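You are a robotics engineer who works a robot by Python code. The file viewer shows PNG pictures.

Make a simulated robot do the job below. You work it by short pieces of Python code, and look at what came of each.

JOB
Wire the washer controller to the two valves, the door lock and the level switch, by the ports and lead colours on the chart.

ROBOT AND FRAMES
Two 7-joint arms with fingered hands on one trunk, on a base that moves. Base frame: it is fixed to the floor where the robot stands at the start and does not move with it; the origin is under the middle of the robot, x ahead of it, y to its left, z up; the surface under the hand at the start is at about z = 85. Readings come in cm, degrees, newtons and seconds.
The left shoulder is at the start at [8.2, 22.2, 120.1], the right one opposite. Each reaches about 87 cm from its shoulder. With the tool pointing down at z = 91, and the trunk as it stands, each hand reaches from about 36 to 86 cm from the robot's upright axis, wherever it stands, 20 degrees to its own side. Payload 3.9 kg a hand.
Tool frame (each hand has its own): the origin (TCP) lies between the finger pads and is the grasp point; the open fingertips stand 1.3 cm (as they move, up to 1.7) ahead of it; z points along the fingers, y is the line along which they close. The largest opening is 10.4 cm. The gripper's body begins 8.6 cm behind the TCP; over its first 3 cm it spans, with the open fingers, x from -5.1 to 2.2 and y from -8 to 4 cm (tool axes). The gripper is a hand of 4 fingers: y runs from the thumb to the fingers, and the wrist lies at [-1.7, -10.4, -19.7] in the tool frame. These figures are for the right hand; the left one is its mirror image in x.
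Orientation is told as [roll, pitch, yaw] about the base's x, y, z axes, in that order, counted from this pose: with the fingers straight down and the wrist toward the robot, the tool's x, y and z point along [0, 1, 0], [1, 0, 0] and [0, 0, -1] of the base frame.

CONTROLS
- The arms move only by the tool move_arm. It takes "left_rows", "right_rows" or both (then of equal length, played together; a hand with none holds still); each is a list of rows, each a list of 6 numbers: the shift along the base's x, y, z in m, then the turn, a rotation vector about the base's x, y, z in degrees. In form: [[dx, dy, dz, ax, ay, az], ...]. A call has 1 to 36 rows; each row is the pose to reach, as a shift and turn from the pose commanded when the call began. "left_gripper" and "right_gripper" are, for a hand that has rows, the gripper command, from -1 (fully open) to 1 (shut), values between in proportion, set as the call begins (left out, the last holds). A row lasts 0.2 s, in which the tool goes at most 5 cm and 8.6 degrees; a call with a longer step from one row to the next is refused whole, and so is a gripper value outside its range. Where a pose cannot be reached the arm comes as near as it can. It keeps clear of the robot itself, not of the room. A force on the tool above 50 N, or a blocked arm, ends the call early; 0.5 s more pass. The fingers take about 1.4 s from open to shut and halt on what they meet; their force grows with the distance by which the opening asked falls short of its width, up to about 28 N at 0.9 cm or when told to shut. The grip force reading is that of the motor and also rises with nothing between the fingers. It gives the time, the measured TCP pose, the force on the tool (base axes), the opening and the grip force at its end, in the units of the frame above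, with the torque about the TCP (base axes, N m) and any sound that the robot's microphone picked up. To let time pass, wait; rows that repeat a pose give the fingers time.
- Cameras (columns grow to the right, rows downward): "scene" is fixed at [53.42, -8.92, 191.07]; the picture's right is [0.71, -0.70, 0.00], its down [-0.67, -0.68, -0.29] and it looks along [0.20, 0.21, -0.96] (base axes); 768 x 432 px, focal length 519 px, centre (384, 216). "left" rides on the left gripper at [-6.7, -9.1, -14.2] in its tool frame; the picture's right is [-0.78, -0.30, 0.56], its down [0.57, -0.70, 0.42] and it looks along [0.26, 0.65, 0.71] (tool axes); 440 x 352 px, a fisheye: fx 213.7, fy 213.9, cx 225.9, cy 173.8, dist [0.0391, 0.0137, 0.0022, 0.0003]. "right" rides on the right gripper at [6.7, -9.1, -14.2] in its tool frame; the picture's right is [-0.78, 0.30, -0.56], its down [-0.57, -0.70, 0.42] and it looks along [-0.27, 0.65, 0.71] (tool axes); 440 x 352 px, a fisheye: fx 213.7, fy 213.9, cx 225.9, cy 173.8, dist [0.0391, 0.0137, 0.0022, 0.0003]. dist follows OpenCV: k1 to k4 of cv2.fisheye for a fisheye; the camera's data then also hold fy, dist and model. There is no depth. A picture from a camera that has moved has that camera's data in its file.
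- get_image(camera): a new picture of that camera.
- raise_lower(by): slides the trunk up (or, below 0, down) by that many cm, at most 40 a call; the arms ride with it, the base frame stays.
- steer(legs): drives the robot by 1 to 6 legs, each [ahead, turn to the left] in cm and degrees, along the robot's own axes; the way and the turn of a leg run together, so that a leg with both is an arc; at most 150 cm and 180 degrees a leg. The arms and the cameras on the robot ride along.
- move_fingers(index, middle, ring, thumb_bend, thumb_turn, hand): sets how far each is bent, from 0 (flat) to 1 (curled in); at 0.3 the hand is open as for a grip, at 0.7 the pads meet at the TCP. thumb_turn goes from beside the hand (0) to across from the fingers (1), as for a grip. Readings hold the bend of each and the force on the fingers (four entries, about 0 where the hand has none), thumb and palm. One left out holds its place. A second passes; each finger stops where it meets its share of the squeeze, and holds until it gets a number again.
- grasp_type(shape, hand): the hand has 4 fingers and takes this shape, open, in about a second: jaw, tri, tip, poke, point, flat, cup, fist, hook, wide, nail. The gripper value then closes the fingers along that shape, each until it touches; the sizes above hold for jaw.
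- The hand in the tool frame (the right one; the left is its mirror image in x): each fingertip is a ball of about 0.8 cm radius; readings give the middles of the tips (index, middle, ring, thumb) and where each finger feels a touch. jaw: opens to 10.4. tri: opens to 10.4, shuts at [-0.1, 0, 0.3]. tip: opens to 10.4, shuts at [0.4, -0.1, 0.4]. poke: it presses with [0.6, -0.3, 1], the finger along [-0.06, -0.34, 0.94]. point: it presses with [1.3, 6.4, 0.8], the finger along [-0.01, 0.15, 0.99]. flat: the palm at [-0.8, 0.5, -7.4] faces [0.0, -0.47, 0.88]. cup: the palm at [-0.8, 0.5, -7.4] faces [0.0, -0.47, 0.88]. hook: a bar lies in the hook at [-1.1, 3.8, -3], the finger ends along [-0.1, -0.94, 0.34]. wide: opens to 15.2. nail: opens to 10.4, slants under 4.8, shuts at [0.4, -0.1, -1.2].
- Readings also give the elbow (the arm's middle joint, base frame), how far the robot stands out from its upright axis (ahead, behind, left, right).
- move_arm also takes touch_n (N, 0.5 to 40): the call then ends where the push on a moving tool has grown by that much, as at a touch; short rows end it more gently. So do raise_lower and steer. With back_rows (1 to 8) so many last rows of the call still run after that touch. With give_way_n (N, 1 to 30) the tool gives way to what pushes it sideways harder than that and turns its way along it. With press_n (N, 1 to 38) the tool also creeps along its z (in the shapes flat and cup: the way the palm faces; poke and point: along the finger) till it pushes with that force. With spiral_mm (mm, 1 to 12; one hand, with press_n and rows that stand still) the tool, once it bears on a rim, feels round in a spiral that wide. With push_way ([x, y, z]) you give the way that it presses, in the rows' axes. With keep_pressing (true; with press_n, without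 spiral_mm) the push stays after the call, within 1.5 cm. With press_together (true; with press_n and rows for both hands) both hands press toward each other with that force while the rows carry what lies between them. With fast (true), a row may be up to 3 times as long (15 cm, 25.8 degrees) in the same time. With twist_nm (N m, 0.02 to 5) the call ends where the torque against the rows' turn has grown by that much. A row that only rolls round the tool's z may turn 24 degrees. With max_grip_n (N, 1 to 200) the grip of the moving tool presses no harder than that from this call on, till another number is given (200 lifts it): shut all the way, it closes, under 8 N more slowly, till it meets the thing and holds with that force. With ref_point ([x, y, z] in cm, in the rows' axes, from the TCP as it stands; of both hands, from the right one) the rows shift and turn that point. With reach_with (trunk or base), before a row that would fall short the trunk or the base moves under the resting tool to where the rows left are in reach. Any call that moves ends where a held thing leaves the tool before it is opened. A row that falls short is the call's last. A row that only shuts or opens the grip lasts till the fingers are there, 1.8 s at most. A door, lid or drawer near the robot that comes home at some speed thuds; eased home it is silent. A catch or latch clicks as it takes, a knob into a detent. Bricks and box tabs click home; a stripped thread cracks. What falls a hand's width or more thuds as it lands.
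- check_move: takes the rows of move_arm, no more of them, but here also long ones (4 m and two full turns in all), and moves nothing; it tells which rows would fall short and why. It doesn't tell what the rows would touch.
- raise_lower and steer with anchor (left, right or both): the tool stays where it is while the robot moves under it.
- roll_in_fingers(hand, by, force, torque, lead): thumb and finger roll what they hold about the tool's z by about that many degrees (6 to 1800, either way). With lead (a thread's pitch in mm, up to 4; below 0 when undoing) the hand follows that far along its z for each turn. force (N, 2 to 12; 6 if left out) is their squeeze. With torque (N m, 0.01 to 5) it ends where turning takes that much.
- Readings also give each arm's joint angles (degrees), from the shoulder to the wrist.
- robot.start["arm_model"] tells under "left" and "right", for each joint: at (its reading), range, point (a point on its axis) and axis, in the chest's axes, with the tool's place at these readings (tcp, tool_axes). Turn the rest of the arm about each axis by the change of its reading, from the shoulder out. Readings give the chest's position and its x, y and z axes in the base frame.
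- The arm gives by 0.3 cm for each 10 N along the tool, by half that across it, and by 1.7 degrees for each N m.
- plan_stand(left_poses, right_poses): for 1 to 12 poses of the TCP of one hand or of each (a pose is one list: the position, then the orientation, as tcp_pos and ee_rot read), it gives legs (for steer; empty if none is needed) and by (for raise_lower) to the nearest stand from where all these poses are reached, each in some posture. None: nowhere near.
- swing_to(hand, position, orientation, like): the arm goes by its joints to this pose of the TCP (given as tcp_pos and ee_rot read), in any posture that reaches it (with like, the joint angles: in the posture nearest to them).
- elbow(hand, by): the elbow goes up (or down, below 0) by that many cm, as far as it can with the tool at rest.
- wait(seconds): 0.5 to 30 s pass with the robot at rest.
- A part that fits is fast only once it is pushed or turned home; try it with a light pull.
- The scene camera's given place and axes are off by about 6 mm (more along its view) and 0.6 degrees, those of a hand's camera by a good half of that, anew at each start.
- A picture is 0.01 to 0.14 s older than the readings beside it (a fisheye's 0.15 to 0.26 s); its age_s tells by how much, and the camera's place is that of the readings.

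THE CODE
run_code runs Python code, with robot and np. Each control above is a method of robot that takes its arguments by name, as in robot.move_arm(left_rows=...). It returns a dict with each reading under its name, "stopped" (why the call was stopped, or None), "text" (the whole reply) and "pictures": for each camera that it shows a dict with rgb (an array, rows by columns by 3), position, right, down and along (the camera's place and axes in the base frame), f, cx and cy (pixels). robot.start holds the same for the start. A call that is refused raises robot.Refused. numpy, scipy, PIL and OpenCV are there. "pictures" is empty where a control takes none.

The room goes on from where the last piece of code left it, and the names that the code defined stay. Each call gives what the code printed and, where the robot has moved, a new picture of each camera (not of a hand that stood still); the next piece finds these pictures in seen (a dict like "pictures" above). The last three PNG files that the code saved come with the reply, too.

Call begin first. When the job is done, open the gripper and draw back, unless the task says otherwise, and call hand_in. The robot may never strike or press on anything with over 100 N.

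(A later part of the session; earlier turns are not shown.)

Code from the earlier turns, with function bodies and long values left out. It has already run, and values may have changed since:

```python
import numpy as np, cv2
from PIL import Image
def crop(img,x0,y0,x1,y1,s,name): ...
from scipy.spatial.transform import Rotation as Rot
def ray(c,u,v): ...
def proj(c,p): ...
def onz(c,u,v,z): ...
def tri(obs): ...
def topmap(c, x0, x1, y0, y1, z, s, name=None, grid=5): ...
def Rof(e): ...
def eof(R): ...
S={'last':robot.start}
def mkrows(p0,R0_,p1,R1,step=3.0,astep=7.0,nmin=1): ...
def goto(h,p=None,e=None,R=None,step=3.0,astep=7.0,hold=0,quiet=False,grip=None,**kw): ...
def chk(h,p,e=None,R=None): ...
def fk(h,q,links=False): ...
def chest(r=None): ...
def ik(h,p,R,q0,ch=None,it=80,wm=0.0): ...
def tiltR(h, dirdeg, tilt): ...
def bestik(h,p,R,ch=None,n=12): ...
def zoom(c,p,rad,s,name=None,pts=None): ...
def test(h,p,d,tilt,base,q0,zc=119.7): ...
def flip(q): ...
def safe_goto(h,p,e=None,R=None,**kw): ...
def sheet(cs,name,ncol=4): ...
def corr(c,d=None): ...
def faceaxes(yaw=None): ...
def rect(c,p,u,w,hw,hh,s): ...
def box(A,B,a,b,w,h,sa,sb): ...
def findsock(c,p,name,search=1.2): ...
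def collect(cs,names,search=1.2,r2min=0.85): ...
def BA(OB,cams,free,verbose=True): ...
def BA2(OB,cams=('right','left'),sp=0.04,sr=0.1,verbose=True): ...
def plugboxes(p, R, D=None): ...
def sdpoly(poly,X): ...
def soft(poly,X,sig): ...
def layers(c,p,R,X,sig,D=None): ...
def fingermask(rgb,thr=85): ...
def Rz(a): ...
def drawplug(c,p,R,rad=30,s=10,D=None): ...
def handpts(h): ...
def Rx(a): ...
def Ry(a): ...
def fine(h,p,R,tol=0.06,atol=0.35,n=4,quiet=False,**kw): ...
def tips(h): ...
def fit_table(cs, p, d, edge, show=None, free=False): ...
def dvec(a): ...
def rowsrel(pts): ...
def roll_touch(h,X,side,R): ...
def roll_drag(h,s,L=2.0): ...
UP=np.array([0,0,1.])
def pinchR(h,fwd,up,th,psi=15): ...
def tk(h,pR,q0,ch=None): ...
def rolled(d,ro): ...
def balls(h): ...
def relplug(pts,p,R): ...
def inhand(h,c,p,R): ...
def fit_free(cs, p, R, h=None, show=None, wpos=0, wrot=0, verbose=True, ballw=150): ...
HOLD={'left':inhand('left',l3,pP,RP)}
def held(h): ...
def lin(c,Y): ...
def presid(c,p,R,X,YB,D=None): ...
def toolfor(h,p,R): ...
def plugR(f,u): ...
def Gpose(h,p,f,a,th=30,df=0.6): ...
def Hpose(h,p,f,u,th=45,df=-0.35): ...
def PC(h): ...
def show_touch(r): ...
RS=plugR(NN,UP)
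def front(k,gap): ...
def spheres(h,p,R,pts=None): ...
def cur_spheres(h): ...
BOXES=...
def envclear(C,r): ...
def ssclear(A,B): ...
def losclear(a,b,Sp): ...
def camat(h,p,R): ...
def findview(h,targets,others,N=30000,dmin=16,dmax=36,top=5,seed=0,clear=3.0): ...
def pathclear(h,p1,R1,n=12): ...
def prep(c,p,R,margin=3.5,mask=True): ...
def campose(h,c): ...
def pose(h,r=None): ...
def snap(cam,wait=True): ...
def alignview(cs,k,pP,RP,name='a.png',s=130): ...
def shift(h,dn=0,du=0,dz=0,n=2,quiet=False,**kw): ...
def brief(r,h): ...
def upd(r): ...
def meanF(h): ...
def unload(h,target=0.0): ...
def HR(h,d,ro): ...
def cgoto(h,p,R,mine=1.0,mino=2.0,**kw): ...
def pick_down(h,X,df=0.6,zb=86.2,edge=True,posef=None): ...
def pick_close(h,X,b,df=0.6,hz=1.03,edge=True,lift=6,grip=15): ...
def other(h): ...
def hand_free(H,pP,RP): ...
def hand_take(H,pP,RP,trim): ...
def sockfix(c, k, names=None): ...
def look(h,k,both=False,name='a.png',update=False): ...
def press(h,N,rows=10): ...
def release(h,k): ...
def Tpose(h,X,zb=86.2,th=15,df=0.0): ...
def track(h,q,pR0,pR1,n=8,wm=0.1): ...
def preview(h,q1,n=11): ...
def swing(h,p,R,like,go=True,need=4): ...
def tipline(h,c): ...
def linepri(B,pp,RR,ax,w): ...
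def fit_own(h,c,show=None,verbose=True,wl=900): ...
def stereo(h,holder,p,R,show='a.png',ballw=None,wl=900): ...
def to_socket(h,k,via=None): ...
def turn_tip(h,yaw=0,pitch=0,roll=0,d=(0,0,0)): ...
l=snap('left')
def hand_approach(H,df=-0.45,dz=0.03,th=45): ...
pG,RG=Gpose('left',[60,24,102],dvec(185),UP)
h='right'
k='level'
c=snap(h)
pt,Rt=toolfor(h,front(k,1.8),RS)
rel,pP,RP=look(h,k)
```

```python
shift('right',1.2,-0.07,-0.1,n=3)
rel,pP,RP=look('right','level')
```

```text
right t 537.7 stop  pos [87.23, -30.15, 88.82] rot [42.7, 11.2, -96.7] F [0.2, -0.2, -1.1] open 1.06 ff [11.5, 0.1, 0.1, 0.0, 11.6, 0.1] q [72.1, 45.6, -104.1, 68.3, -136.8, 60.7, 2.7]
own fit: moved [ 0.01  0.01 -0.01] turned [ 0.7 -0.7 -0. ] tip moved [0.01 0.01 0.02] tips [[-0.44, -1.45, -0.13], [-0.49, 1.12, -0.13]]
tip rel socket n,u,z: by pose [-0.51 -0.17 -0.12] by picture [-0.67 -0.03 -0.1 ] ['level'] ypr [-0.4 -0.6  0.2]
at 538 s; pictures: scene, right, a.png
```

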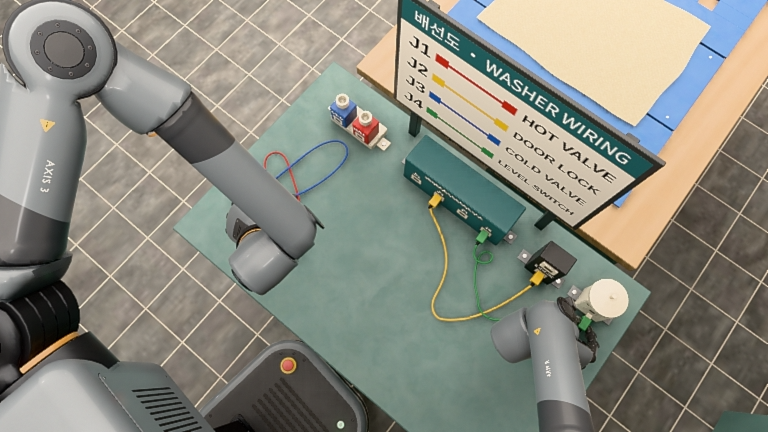

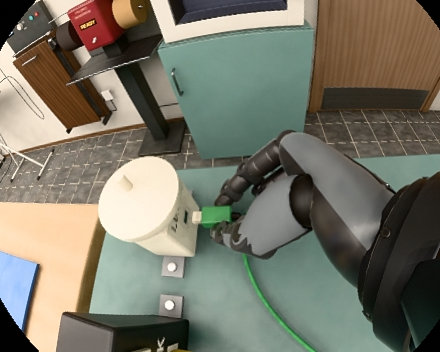

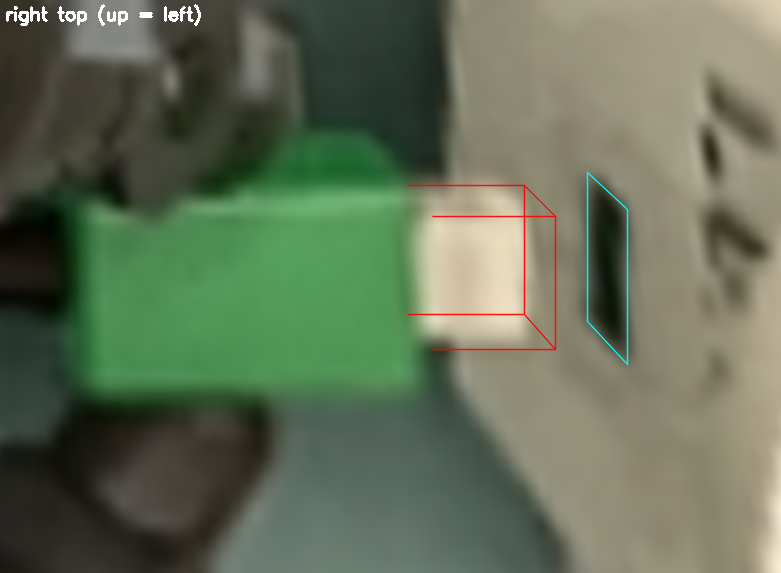

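```python
shift('right',0.1,0.02,0.07,n=1,quiet=True)
r=shift('right',1.5,n=22,touch_n=4)
rel,pP,RP=look('right','level',name='b.png'); print(meanF('right'))
press('right',9)
rel,pP,RP=look('right','level'); print(meanF('right'))
```

```text
right t 542.0 stop stopped in row 14 (right hand): the force on the tool changed by as much as was asked; the pos [87.92, -30.13, 88.86] rot [42.8, 11.2, -96.7] F [-0.1, 0.6, 0.6] open 1.0 ff [25.2, 0.1, 0.0, 0.0, 25.2, 0.0] q [72.0, 44.7, -103.6, 66.1, -136.2, 60.1, 1.4]
own fit: moved [-0.13 -0.01 -0.03] turned [1.3 2.9 2.3] tip moved [-0.13  0.08 -0.14] tips [[-0.36, -1.42, -0.12], [-0.34, 1.2, -0.06]]
tip rel socket n,u,z: by pose [-0.09 -0.07 -0.17] by picture [-0.09 -0.07 -0.17] [] ypr [1.9 3.1 0.9]
[-2.24273004 -0.02572913 -0.16      ]
right t 545.8 stop  pos [88.03, -30.25, 88.86] rot [42.5, 11.0, -96.9] F [-9.7, -2.4, 1.2] open 0.98 ff [26.8, 0.0, 0.0, 0.0, 26.8, 0.1] q [71.9, 44.2, -103.5, 65.1, -135.8, 60.1, 0.9]
own fit: moved [-0.24 -0.04 -0.05] turned [0.4 3.2 2.3] tip moved [-0.25  0.05 -0.17] tips [[-0.24, -1.39, -0.12], [-0.31, 1.15, -0.12]]
tip rel socket n,u,z: by pose [-0.01 -0.   -0.12] by picture [-0.01 -0.   -0.12] [] ypr [1.8 3.3 0.1]
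[-9.78240783  0.28371992  0.42      ]
at 547 s; pictures: scene, right, b.png, a.png
```

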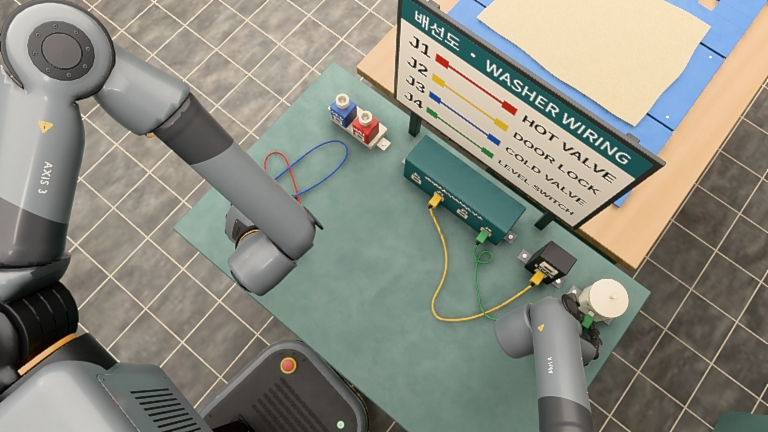

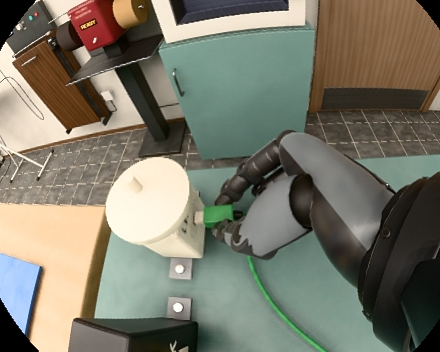

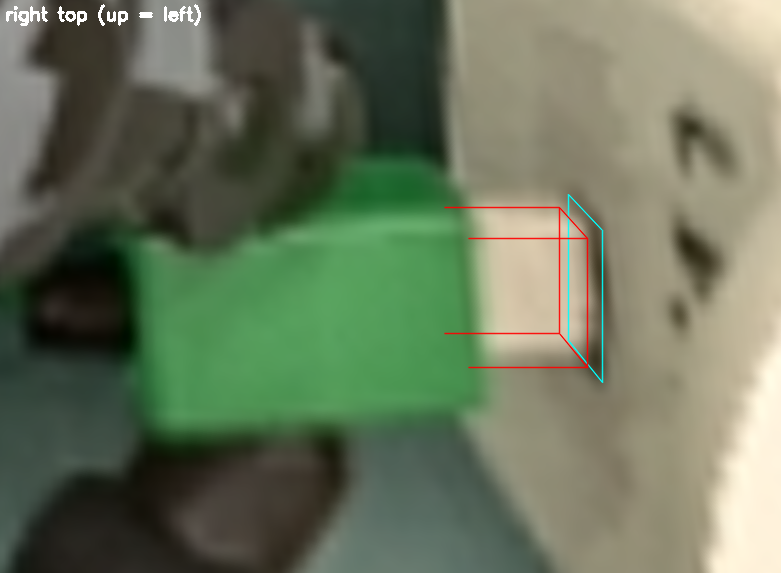

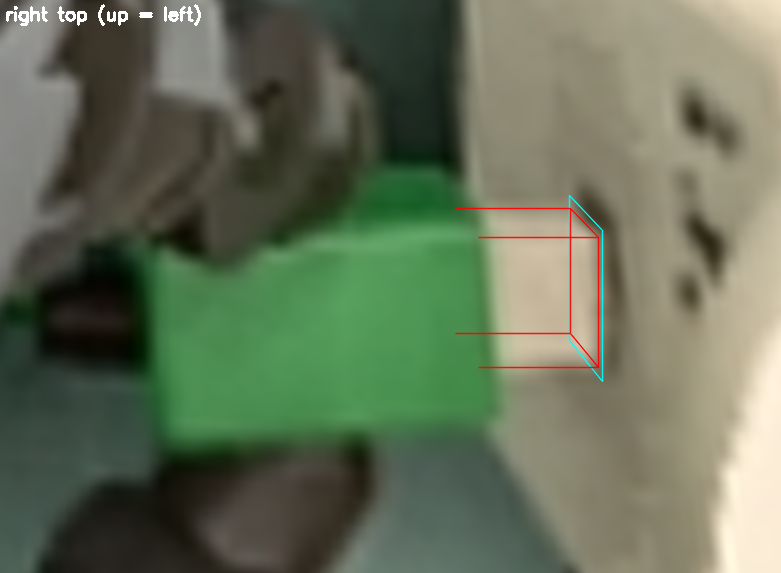

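```python
unload('right',0.0)
shift('right',-0.4,0,0,n=2,quiet=True)
c=snap('right'); pP,RP=fit_own('right',c); HOLD['right']=inhand('right',c,pP,RP)
turn_tip('right',yaw=-2,pitch=-2,d=(0,-0.03,0.18))
rel,pP,RP=look('right','level')
```

```text
F n,u,z [-9.4  0.3  0.7] n 83.66
  F n,u,z [-4.7  0.2  0.4] n 83.76
  F n,u,z [-2.4 -1.3  0.1] n 83.64
  F n,u,z [-2.5 -1.3  0.1] n 83.64
  F n,u,z [-1.2  0.1 -0.2] n 83.56
  F n,u,z [-0.3  0.2  0.2] n 83.58
own fit: moved [ 0.   -0.04  0.01] turned [ 2.5 -1.3 -1.1] tip moved [ 0.   -0.08  0.06] tips [[-0.41, -1.41, -0.1], [-0.42, 1.25, -0.1]]
right t 557.7 stop  pos [87.3, -30.13, 88.92] rot [44.6, 11.6, -98.2] F [0.0, 0.3, -0.3] open 1.16 ff [11.5, 0.0, 0.0, 0.1, 11.5, 0.0] q [71.9, 45.0, -103.8, 68.1, -138.1, 62.0, 5.8]
own fit: moved [-0.08  0.06 -0.05] turned [-1.1 -0.1  4. ] tip moved [-0.08  0.21 -0.05] tips [[-0.44, -1.44, -0.08], [-0.38, 1.17, -0.04]]
tip rel socket n,u,z: by pose [-0.53 -0.16  0.16] by picture [-0.59 -0.1   0.16] ['level'] ypr [ 0.7 -3.3  0.8]
at 558 s; pictures: scene, right, a.png
```

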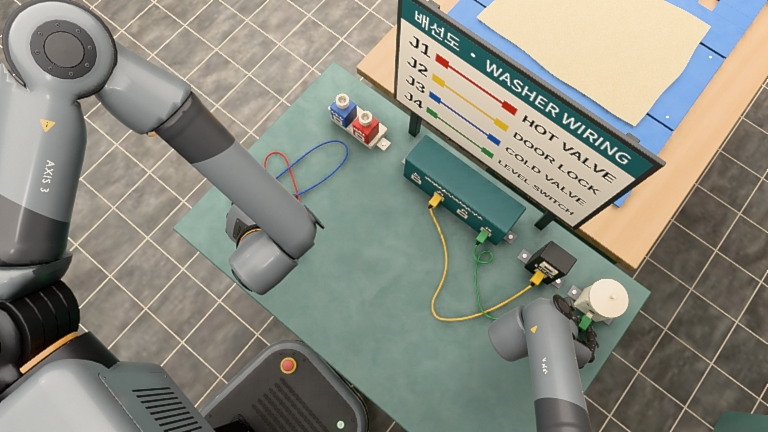

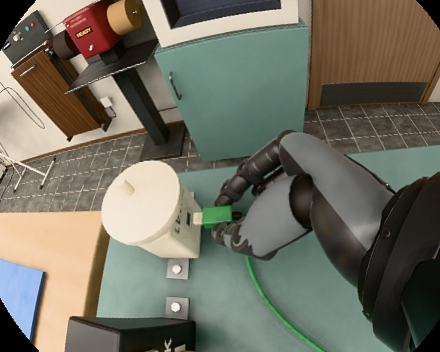

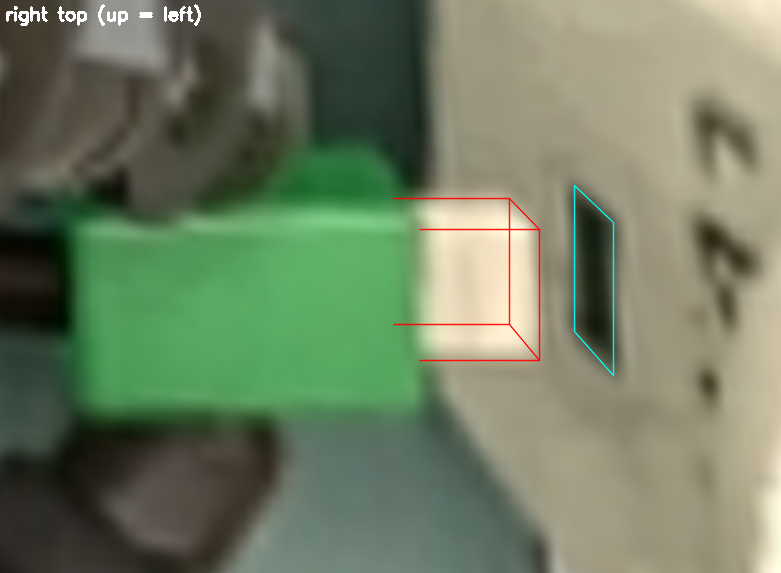

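```python
r=shift('right',1.5,n=22,touch_n=4)
rel,pP,RP=look('right','level'); print(meanF('right'))
```

```text
right t 562.4 stop stopped in row 17 (right hand): the force on the tool changed by as much as was asked; the pos [88.17, -30.08, 88.86] rot [44.6, 11.5, -98.1] F [-2.3, -2.2, -0.2] open 1.01 ff [28.0, 0.0, 0.1, 0.0, 27.2, 0.0] q [71.6, 43.7, -103.2, 65.3, -137.4, 61.2, 4.2]
own fit: moved [-0.26  0.03 -0.08] turned [-4.6 13.9  0. ] tip moved [-0.33  0.01 -0.6 ] tips [[-0.13, -1.43, -0.18], [-0.46, 1.06, -0.14]]
tip rel socket n,u,z: by pose [ 0.16  0.14 -0.37] by picture [ 0.16  0.14 -0.37] [] ypr [-3.5 10.8 -2.5]
[-2.43064159  0.9589481   0.        ]
at 564 s; pictures: scene, right, a.png
```

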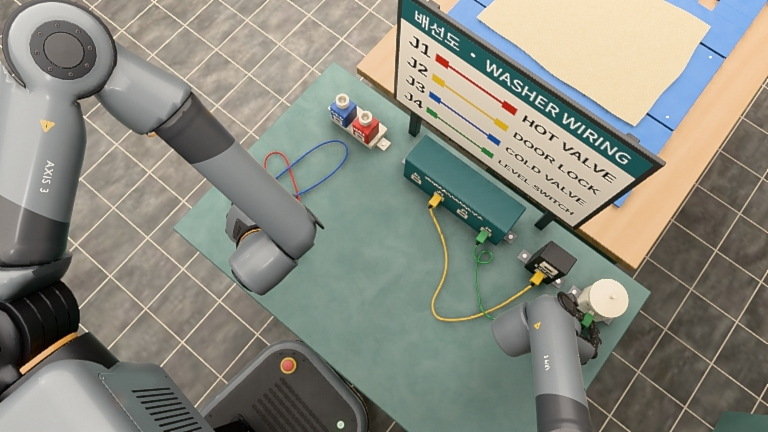

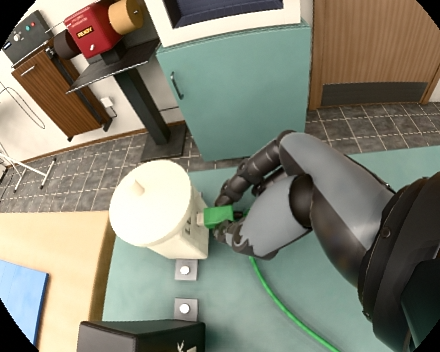

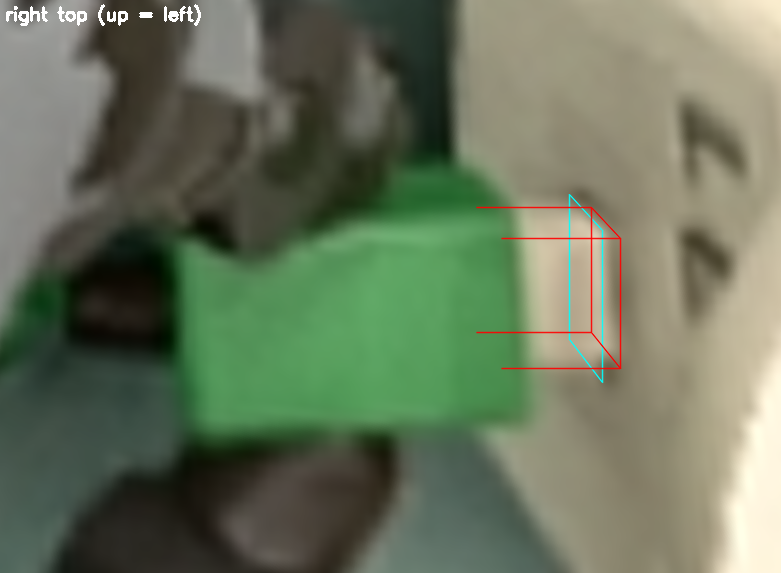

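```python
press('right',10)
rel,pP,RP=look('right','level',name='b.png'); print(meanF('right'))
sn=press('right',17,10)
rel,pP,RP=look('right','level'); print(meanF('right'),sn)
```

```text
right t 565.8 stop  pos [88.37, -29.98, 88.93] rot [44.5, 11.6, -98.2] F [-9.4, -1.7, 0.7] open 1.0 ff [30.1, 0.1, 0.0, 0.0, 30.1, 0.0] q [71.4, 43.0, -102.9, 63.9, -137.0, 60.9, 3.4]
own fit: moved [ 0.01  0.02 -0.  ] turned [ -3.9 -20.4  10.9] tip moved [-0.17  0.44  0.74] tips [[-0.71, -1.32, 0.01], [-0.46, 1.22, 0.08]]
tip rel socket n,u,z: by pose [ 0.56 -0.36  0.97] by picture [ 0.56 -0.36  0.97] [] ypr [  8.2 -23.3  -4.5]
[-9.50984035  0.44714259  0.2       ]
   !! 569.4 heard: snap
right t 569.4 stop  pos [88.88, -29.76, 88.99] rot [44.3, 11.6, -98.3] F [-17.4, -0.1, 0.0] open 1.0 ff [30.7, 0.1, 0.1, 0.0, 32.1, 0.0] q [71.3, 41.9, -102.5, 61.9, -136.4, 60.4, 2.1]
   >> heard: snap
own fit: moved [-0.11 -0.04 -0.01] turned [-0.1 -0.1  1. ] tip moved [-0.11 -0.   -0.01] tips [[-0.33, -1.37, -0.09], [-0.37, 1.06, -0.01]]
tip rel socket n,u,z: by pose [ 1.01 -0.01  0.33] by picture [ 1.01 -0.01  0.33] [] ypr [-2.3 -3.   1.9]
[-16.82290923  -1.05935121   1.16      ] True
at 571 s; pictures: scene, right, b.png, a.png
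```

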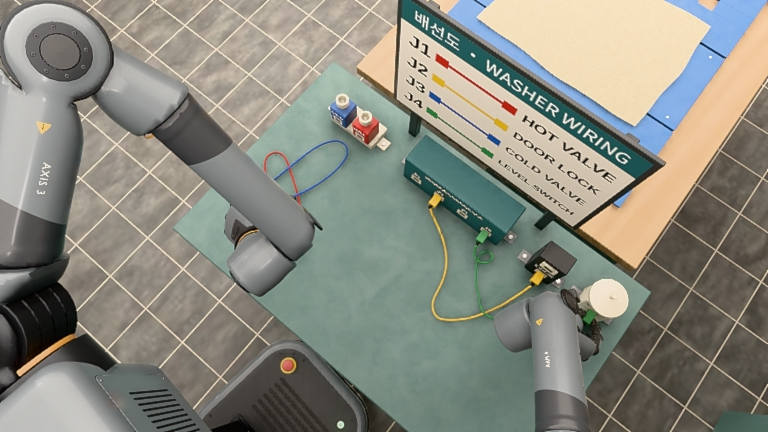

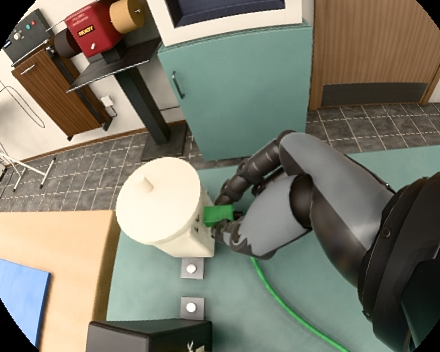

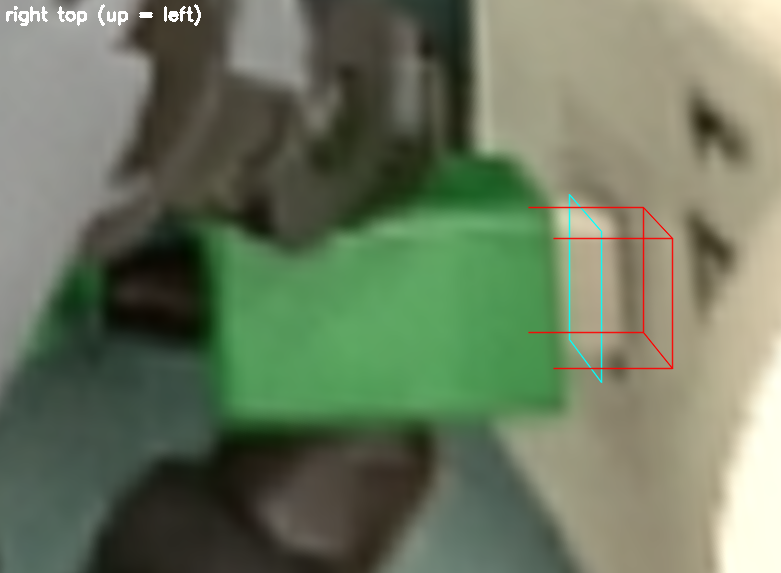

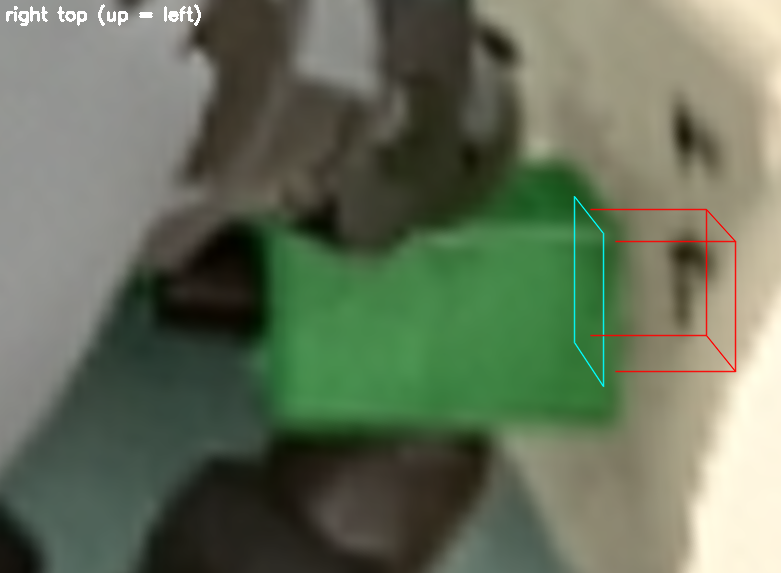

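```python
unload('right',2.0)
c=release('right','level')
cgoto('right',[76,-26,104],pose('right')[1],quiet=True)
s_=snap('scene'); topmap(s_,45,95,-40,50,85.6,14,'b.png');
```

```text
F n,u,z [-17.1  -1.4   0.9] n 84.56
  F n,u,z [-11.9   0.1   0.5] n 84.55
  F n,u,z [-6.7 -0.2  0.4] n 84.67
  F n,u,z [-3.3 -0.3  0.1] n 84.64
  F n,u,z [ 1.5 -0.8  1.7] n 84.46
 F [-5.9 -1.5  3.6]
 F [-2.1 -1.8  1.1]
 open 2.76 [0.0, 0.1, 0.1, 0.0, 0.0, 0.0] None
right t 584.8 stop  pos [87.73, -30.05, 91.35] rot [44.6, 11.6, -98.1] F [-0.3, 0.9, -0.2] open 2.76 ff [0.0, 0.0, 0.1, 0.1, 0.1, 0.0] q [74.0, 47.3, -103.0, 70.7, -136.6, 63.3, 3.9]
path clear: room 5.0 other arm 19.9 q [  88.   67. -103.  112. -133.   84.   12.] m 31 e 0.0
at 589 s; pictures: scene, right, a.png, b.png
```

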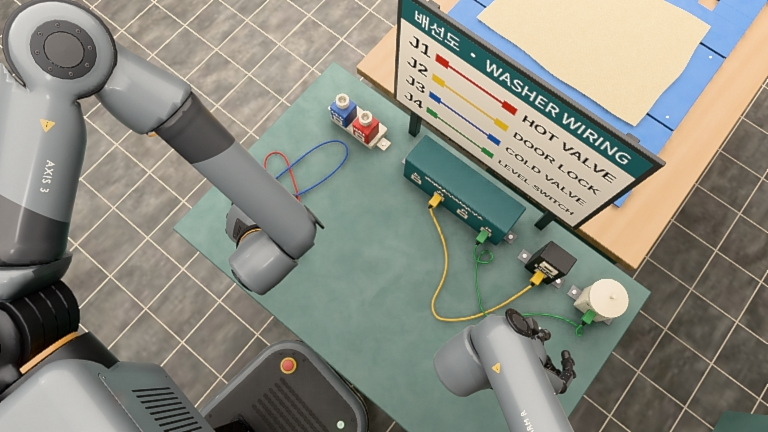

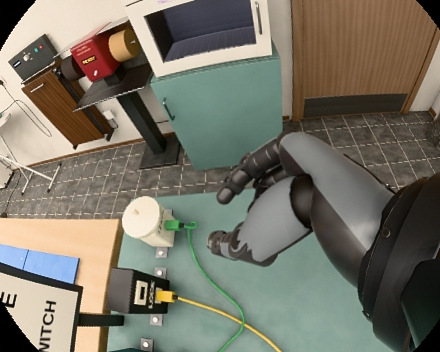

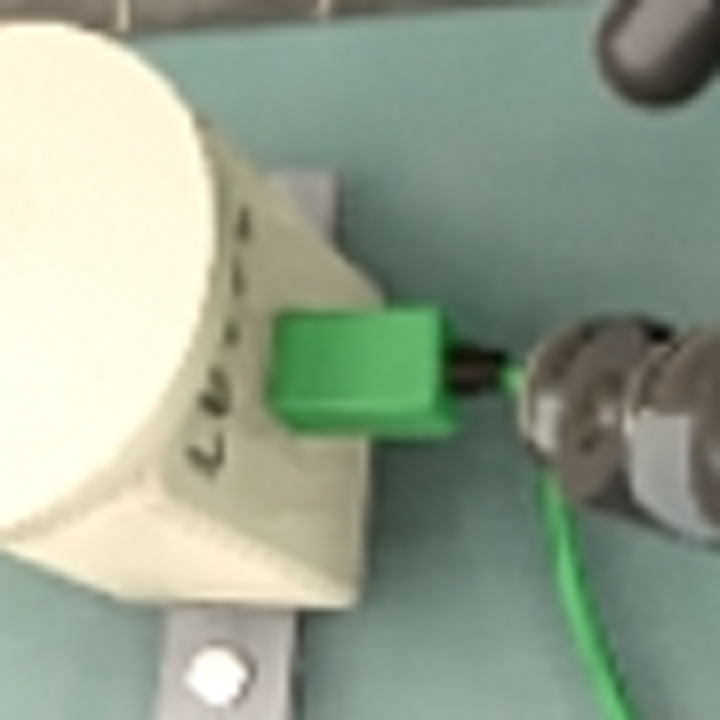

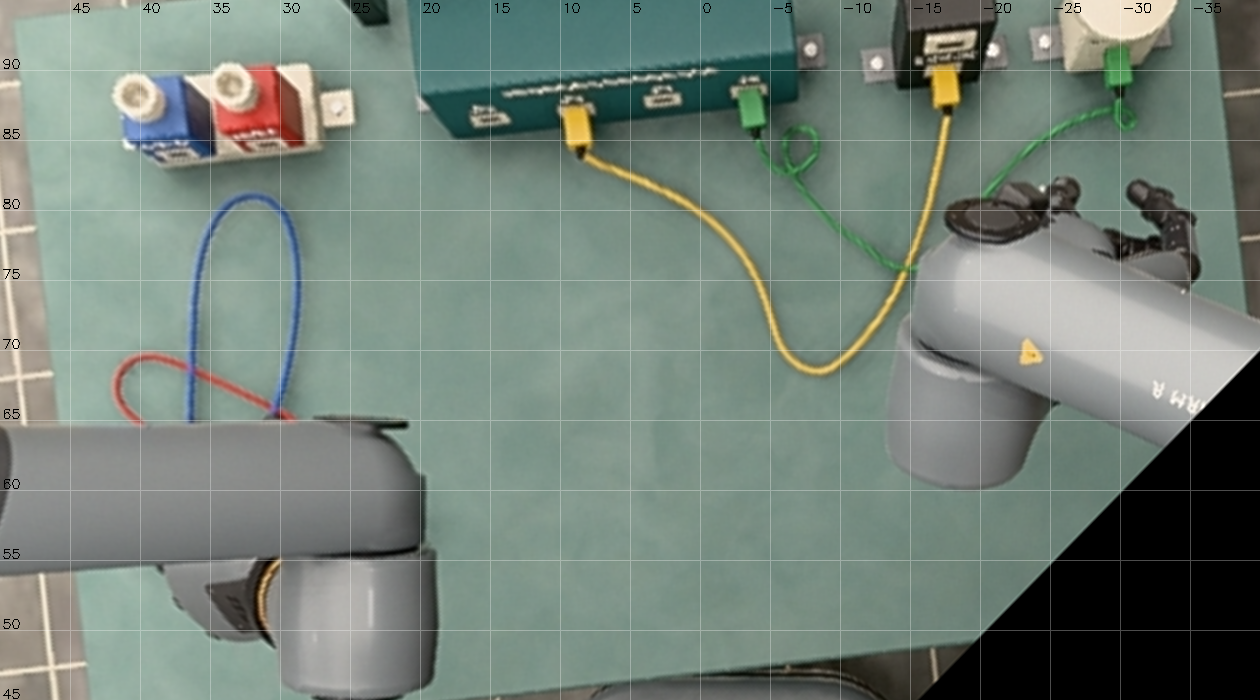

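```python
cgoto('right',[66,-26,110],Rof([20,10,-50]),quiet=True)
qL1=[85,40,-118,110,-120,85,35]
for X in [[56.3,35.3,175],[57,39.3,175],[63,5,235],[59,12,235],[63,5,250]]:
    print('L',X,tk('left',Gpose('left',np.r_[X[:2],86.2],dvec(X[2]),UP),qL1))
for X in [[63,5,235],[59,12,235],[63,5,250],[58,22,235],[55,24,235]]:
    pR=Gpose('right',np.r_[X[:2],86.2],dvec(X[2]),UP)
    print('R',X,tk('right',pR,[9,8,-68,98,-26,-81,123]),'|',tk('right',pR,[90,15,-120,100,-130,75,20]))
def rolledM(d,ro):
    f=dvec(d); M=Rot.from_rotvec(-f*ro,degrees=True).as_matrix(); return f,M@UP,M@dvec(d+90)
for P_ in [[66,5,100],[66,10,100]]:
    for d,ro in [(260,-45),(250,-35)]:
        f,a,u=rolledM(d,ro)
        print(P_,d,ro,'G2',tk('right',Gpose('right',P_,f,a),[10,29,-68,108,-69,-65,131]),'G1',tk('right',Gpose('right',P_,f,a),[112,5,-128,117,-140,92,25]),'H',tk('left',Hpose('left',P_,f,u),[60,58,-70,85,-72,70,-118]))
```

```text
path clear: room 14.5 other arm 20.5 q [ 101.  104. -109.  132. -115.   60.  -65.] m 12 e 0.0
L [56.3, 35.3, 175] e0.0 m12 [59, 76, -109, 122, -152, 77, 20] el[43, 47, 131]
L [57, 39.3, 175] e0.0 m11 [53, 84, -103, 120, -153, 71, 13] el[39, 49, 132]
L [63, 5, 235] e0.0 m23 [74, 9, -105, 54, -84, 92, 55] el[56, 18, 124]
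L [59, 12, 235] e0.0 m27 [73, 24, -107, 75, -87, 88, 62] el[56, 25, 125]
L [63, 5, 250] e0.0 m22 [71, 9, -102, 47, -79, 93, 61] el[55, 18, 122]
R [63, 5, 235] e0.0 m24 [-9, 1, -54, 96, -41, -76, 120] el[24, -20, 103] | e0.0 m28 [90, 10, -119, 96, -132, 70, 10] el[57, -16, 131]
R [59, 12, 235] e0.0 m17 [-9, -6, -62, 88, -46, -79, 128] el[24, -17, 104] | e0.0 m21 [90, -2, -115, 88, -127, 74, 10] el[55, -11, 130]
R [63, 5, 250] e0.0 m32 [-5, 9, -55, 102, -30, -70, 109] el[26, -25, 103] | e0.0 m21 [90, 16, -120, 101, -143, 63, 2] el[58, -19, 132]
R [58, 22, 235] e0.0 m5 [4, -18, -71, 68, -40, -85, 140] el[30, -11, 106] | e0.0 m7 [84, -16, -108, 66, -126, 78, -1] el[51, -5, 126]
R [55, 24, 235] e0.0 m2 [1, -21, -74, 65, -42, -86, 143] el[28, -9, 106] | e0.0 m3 [82, -20, -107, 64, -127, 81, 0] el[50, -4, 125]
[66, 5, 100] 260 -45 G2 e0.0 m38 [-4, 20, -60, 106, -74, -57, 123] el[26, -30, 104] G1 e0.0 m11 [117, -12, -132, 108, -140, 95, 23] el[51, -3, 139] H e0.0 m50 [55, 59, -71, 89, -75, 65, -116] el[48, 42, 126]
[66, 5, 100] 250 -35 G2 e0.0 m32 [-6, 9, -59, 106, -67, -68, 114] el[25, -24, 103] G1 e0.0 m17 [118, -6, -125, 107, -130, 88, 19] el[52, -5, 141] H e0.0 m37 [62, 50, -76, 75, -69, 78, -126] el[52, 38, 126]
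[66, 10, 100] 260 -45 G2 e0.0 m35 [0, 12, -64, 99, -75, -61, 123] el[28, -26, 104] G1 e0.0 m9 [116, -14, -127, 101, -139, 94, 16] el[51, -3, 139] H e0.0 m48 [51, 64, -68, 89, -73, 67, -122] el[46, 44, 127]
[66, 10, 100] 250 -35 G2 e0.0 m26 [-2, 3, -63, 98, -68, -72, 116] el[27, -21, 103] G1 e0.0 m14 [117, -9, -121, 99, -129, 89, 12] el[52, -4, 140] H e0.0 m35 [59, 55, -75, 76, -68, 80, -131] el[50, 41, 127]
at 592 s; pictures: scene, right
```

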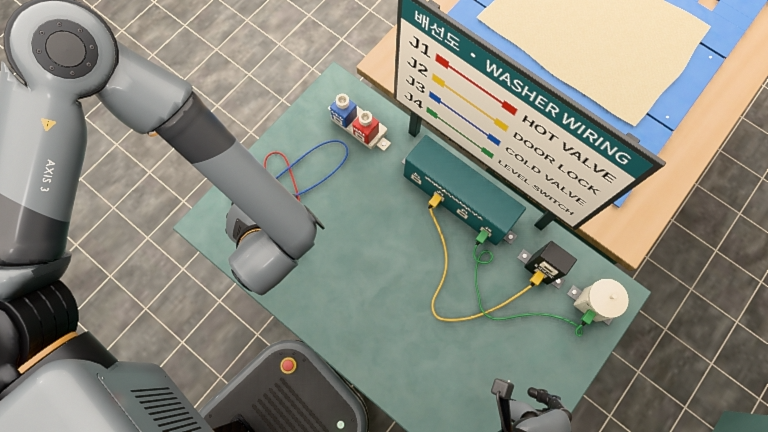

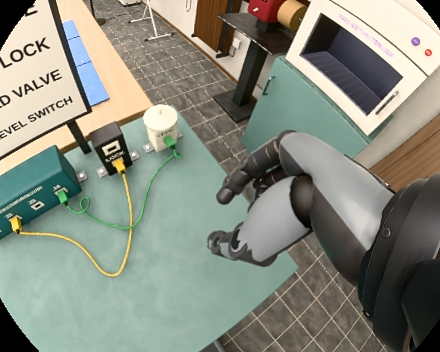

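```python
import inspect, types
r=robot.get_image(camera='scene'); sc=r['pictures']['scene']
Image.fromarray(sc['rgb']).resize((1536,864),Image.LANCZOS).save('a.png')
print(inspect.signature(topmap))
topmap(sc,40,95,-30,50,85.6,14,'b.png')
```

```text
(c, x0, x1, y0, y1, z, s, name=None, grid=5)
at 592 s; pictures: a.png, b.png
```

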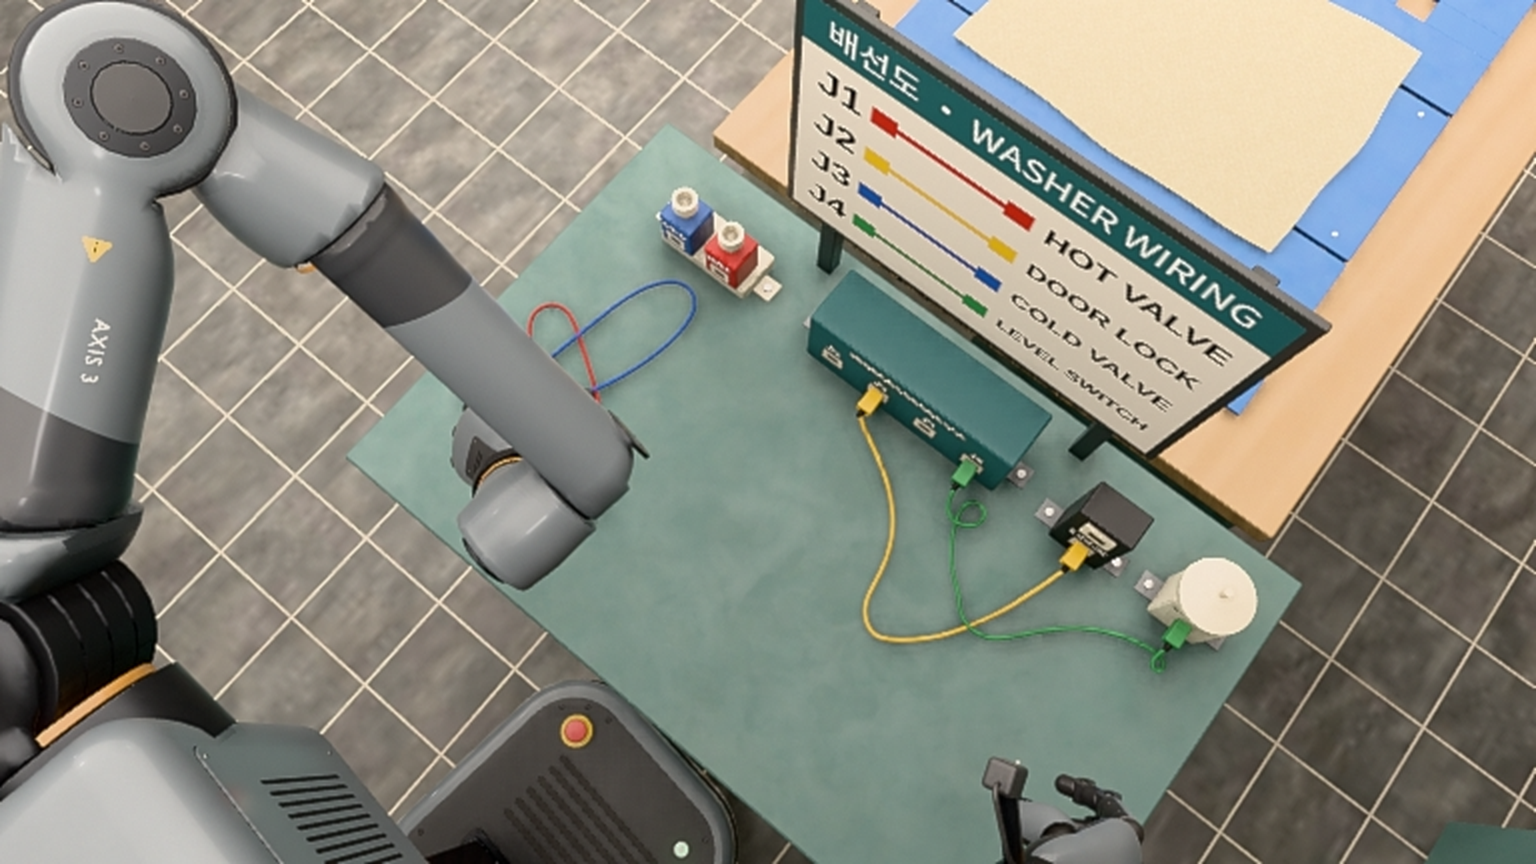

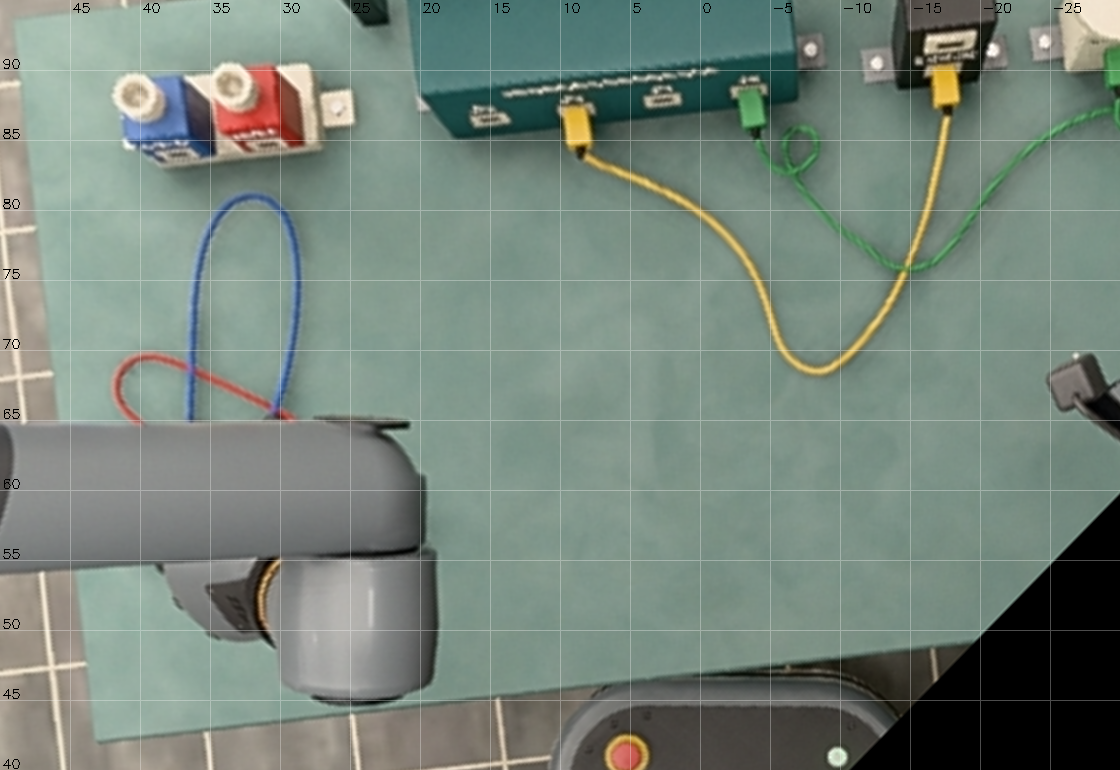

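```python
l=snap('left')
Image.fromarray(l['rgb']).resize((1320,1056),Image.LANCZOS).save('a.png')
topmap(robot.start['pictures']['scene'],42,92,0,50,85.8,20,'b.png')
print(BOXES)
```

```text
[(86.4, 93.5, -6.6, 18.4, 93.8), (86.4, 91, 25.2, 31.2, 96.6), (85.3, 93.5, 36, 44.3, 96), (85.8, 91.5, -28.5, -14.5, 95), (94.5, 98, -21, 31, 135), (46, 99, -38, 48, 85.2)]
at 593 s; pictures: scene, a.png, b.png
```

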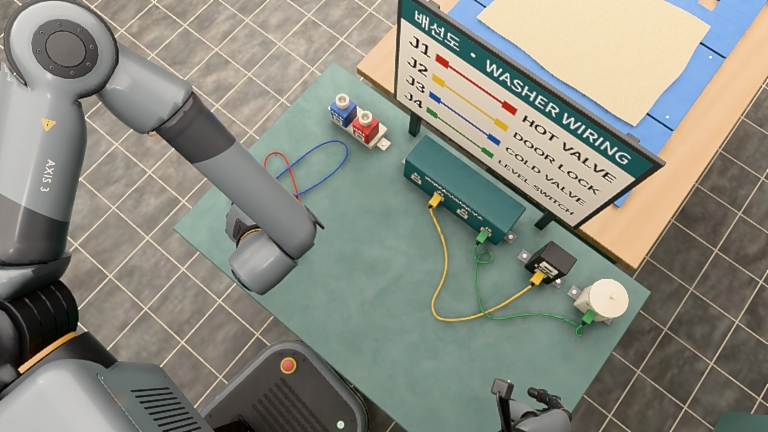

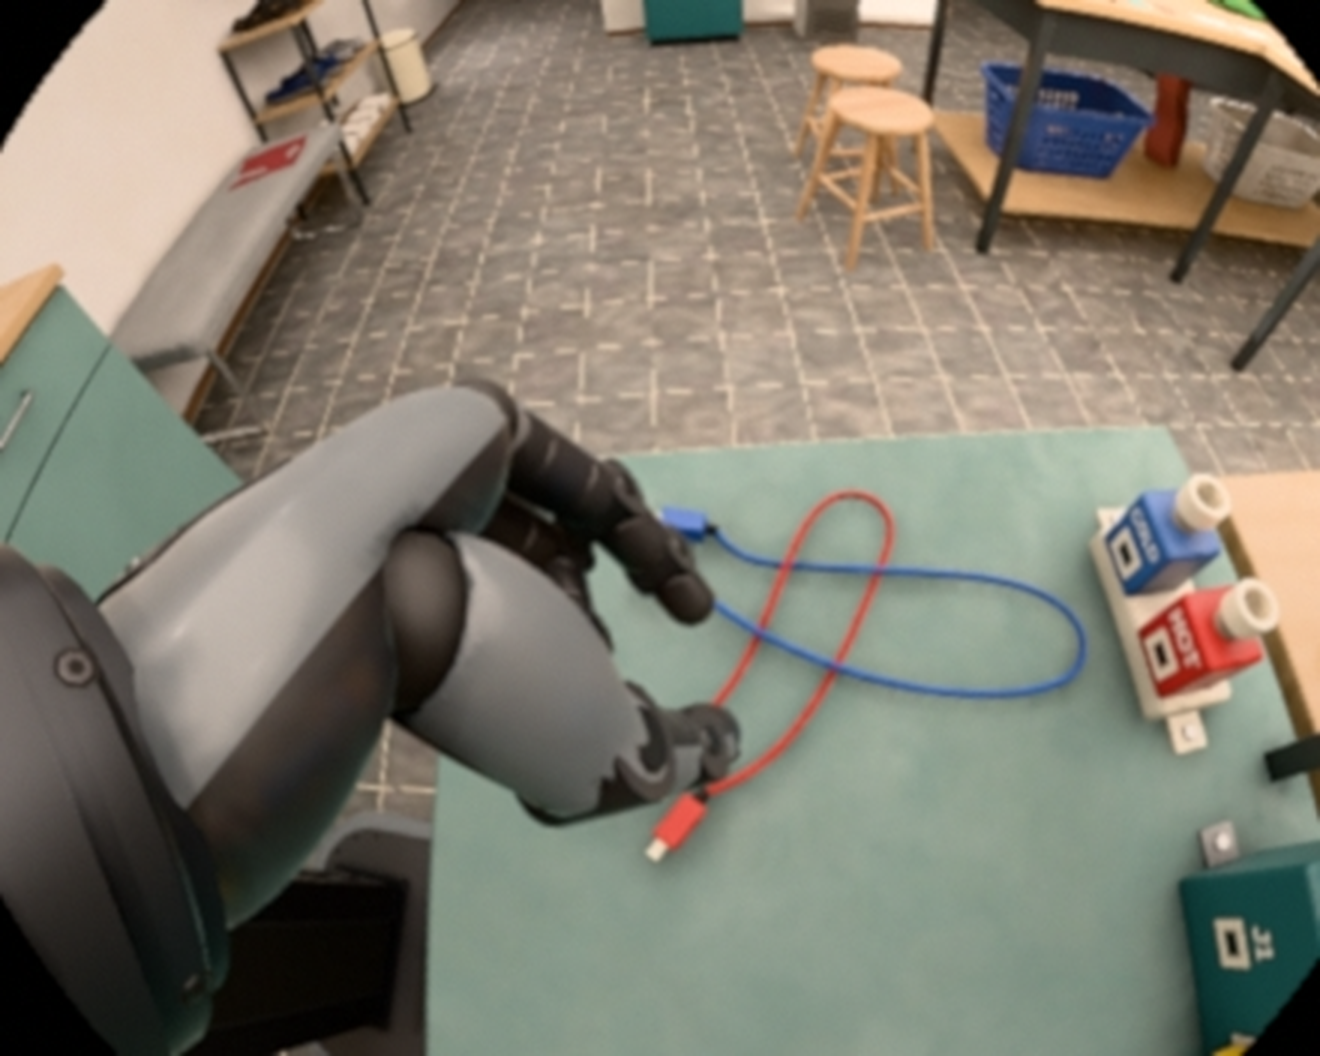

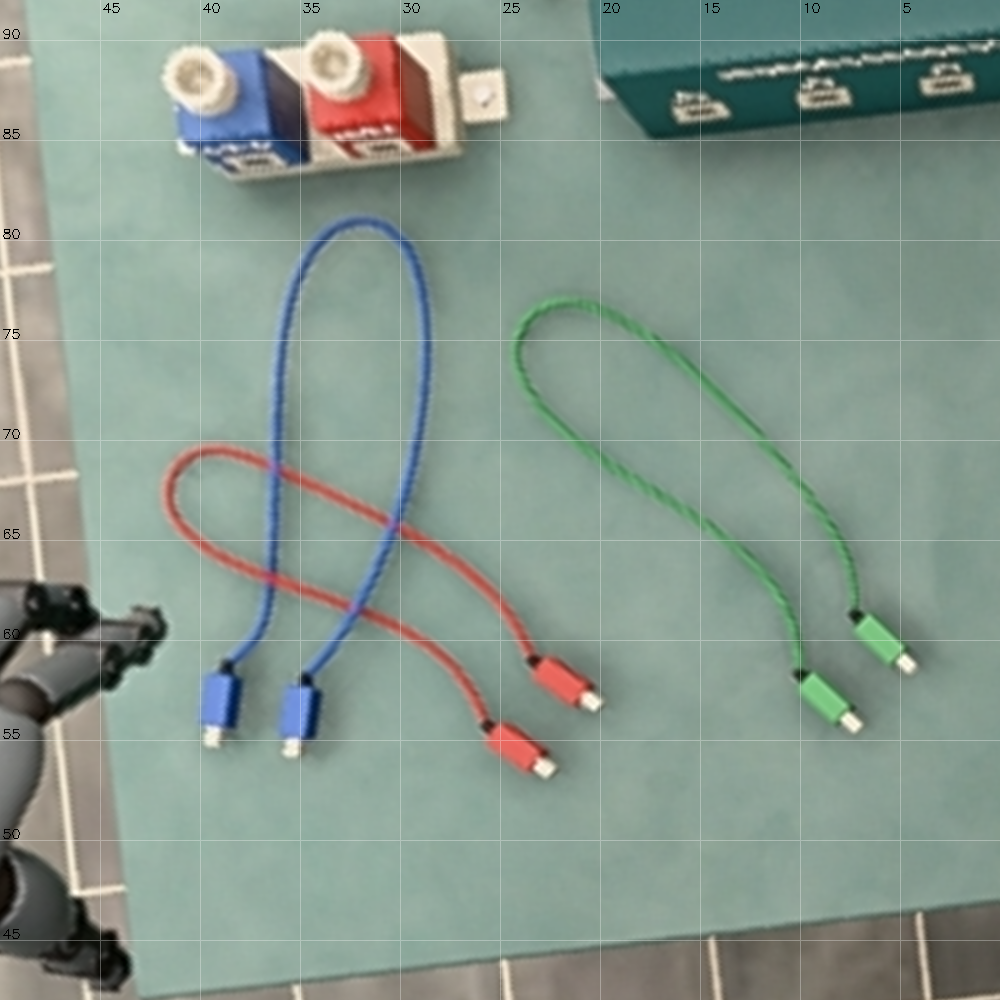

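```python
h='left'
pG,RG=Gpose(h,[56.3,35.3,86.2],dvec(175),UP)
r=cgoto(h,pG+[0,0,7]+dvec(175)*3,RG,grip=0.55)
l=snap(h); X=fit_table([corr(l)],[56.3,35.3],175,True,'b.png')
Image.fromarray(l['rgb']).resize((1100,880),Image.LANCZOS).save('a.png')
```

```text
path clear: room 7.0 other arm 29.4 q [  98.   69. -147.  134. -143.   71.   37.] m 0 e 0.2
left t 594.5 stop  pos [52.18, 35.4, 93.24] rot [-28.2, 9.9, 102.6] F [-0.1, 0.3, -0.6] open 2.21 ff [0.0, 0.1, 0.0, 0.0, 0.1, 0.1] q [86.4, 83.1, -133.4, 136.4, -146.7, 76.3, 24.9]
plug [ 55.63  35.42 168.79  85.94  -0.    90.01] rms 13.8
at 595 s; pictures: scene, left, b.png, a.png
```

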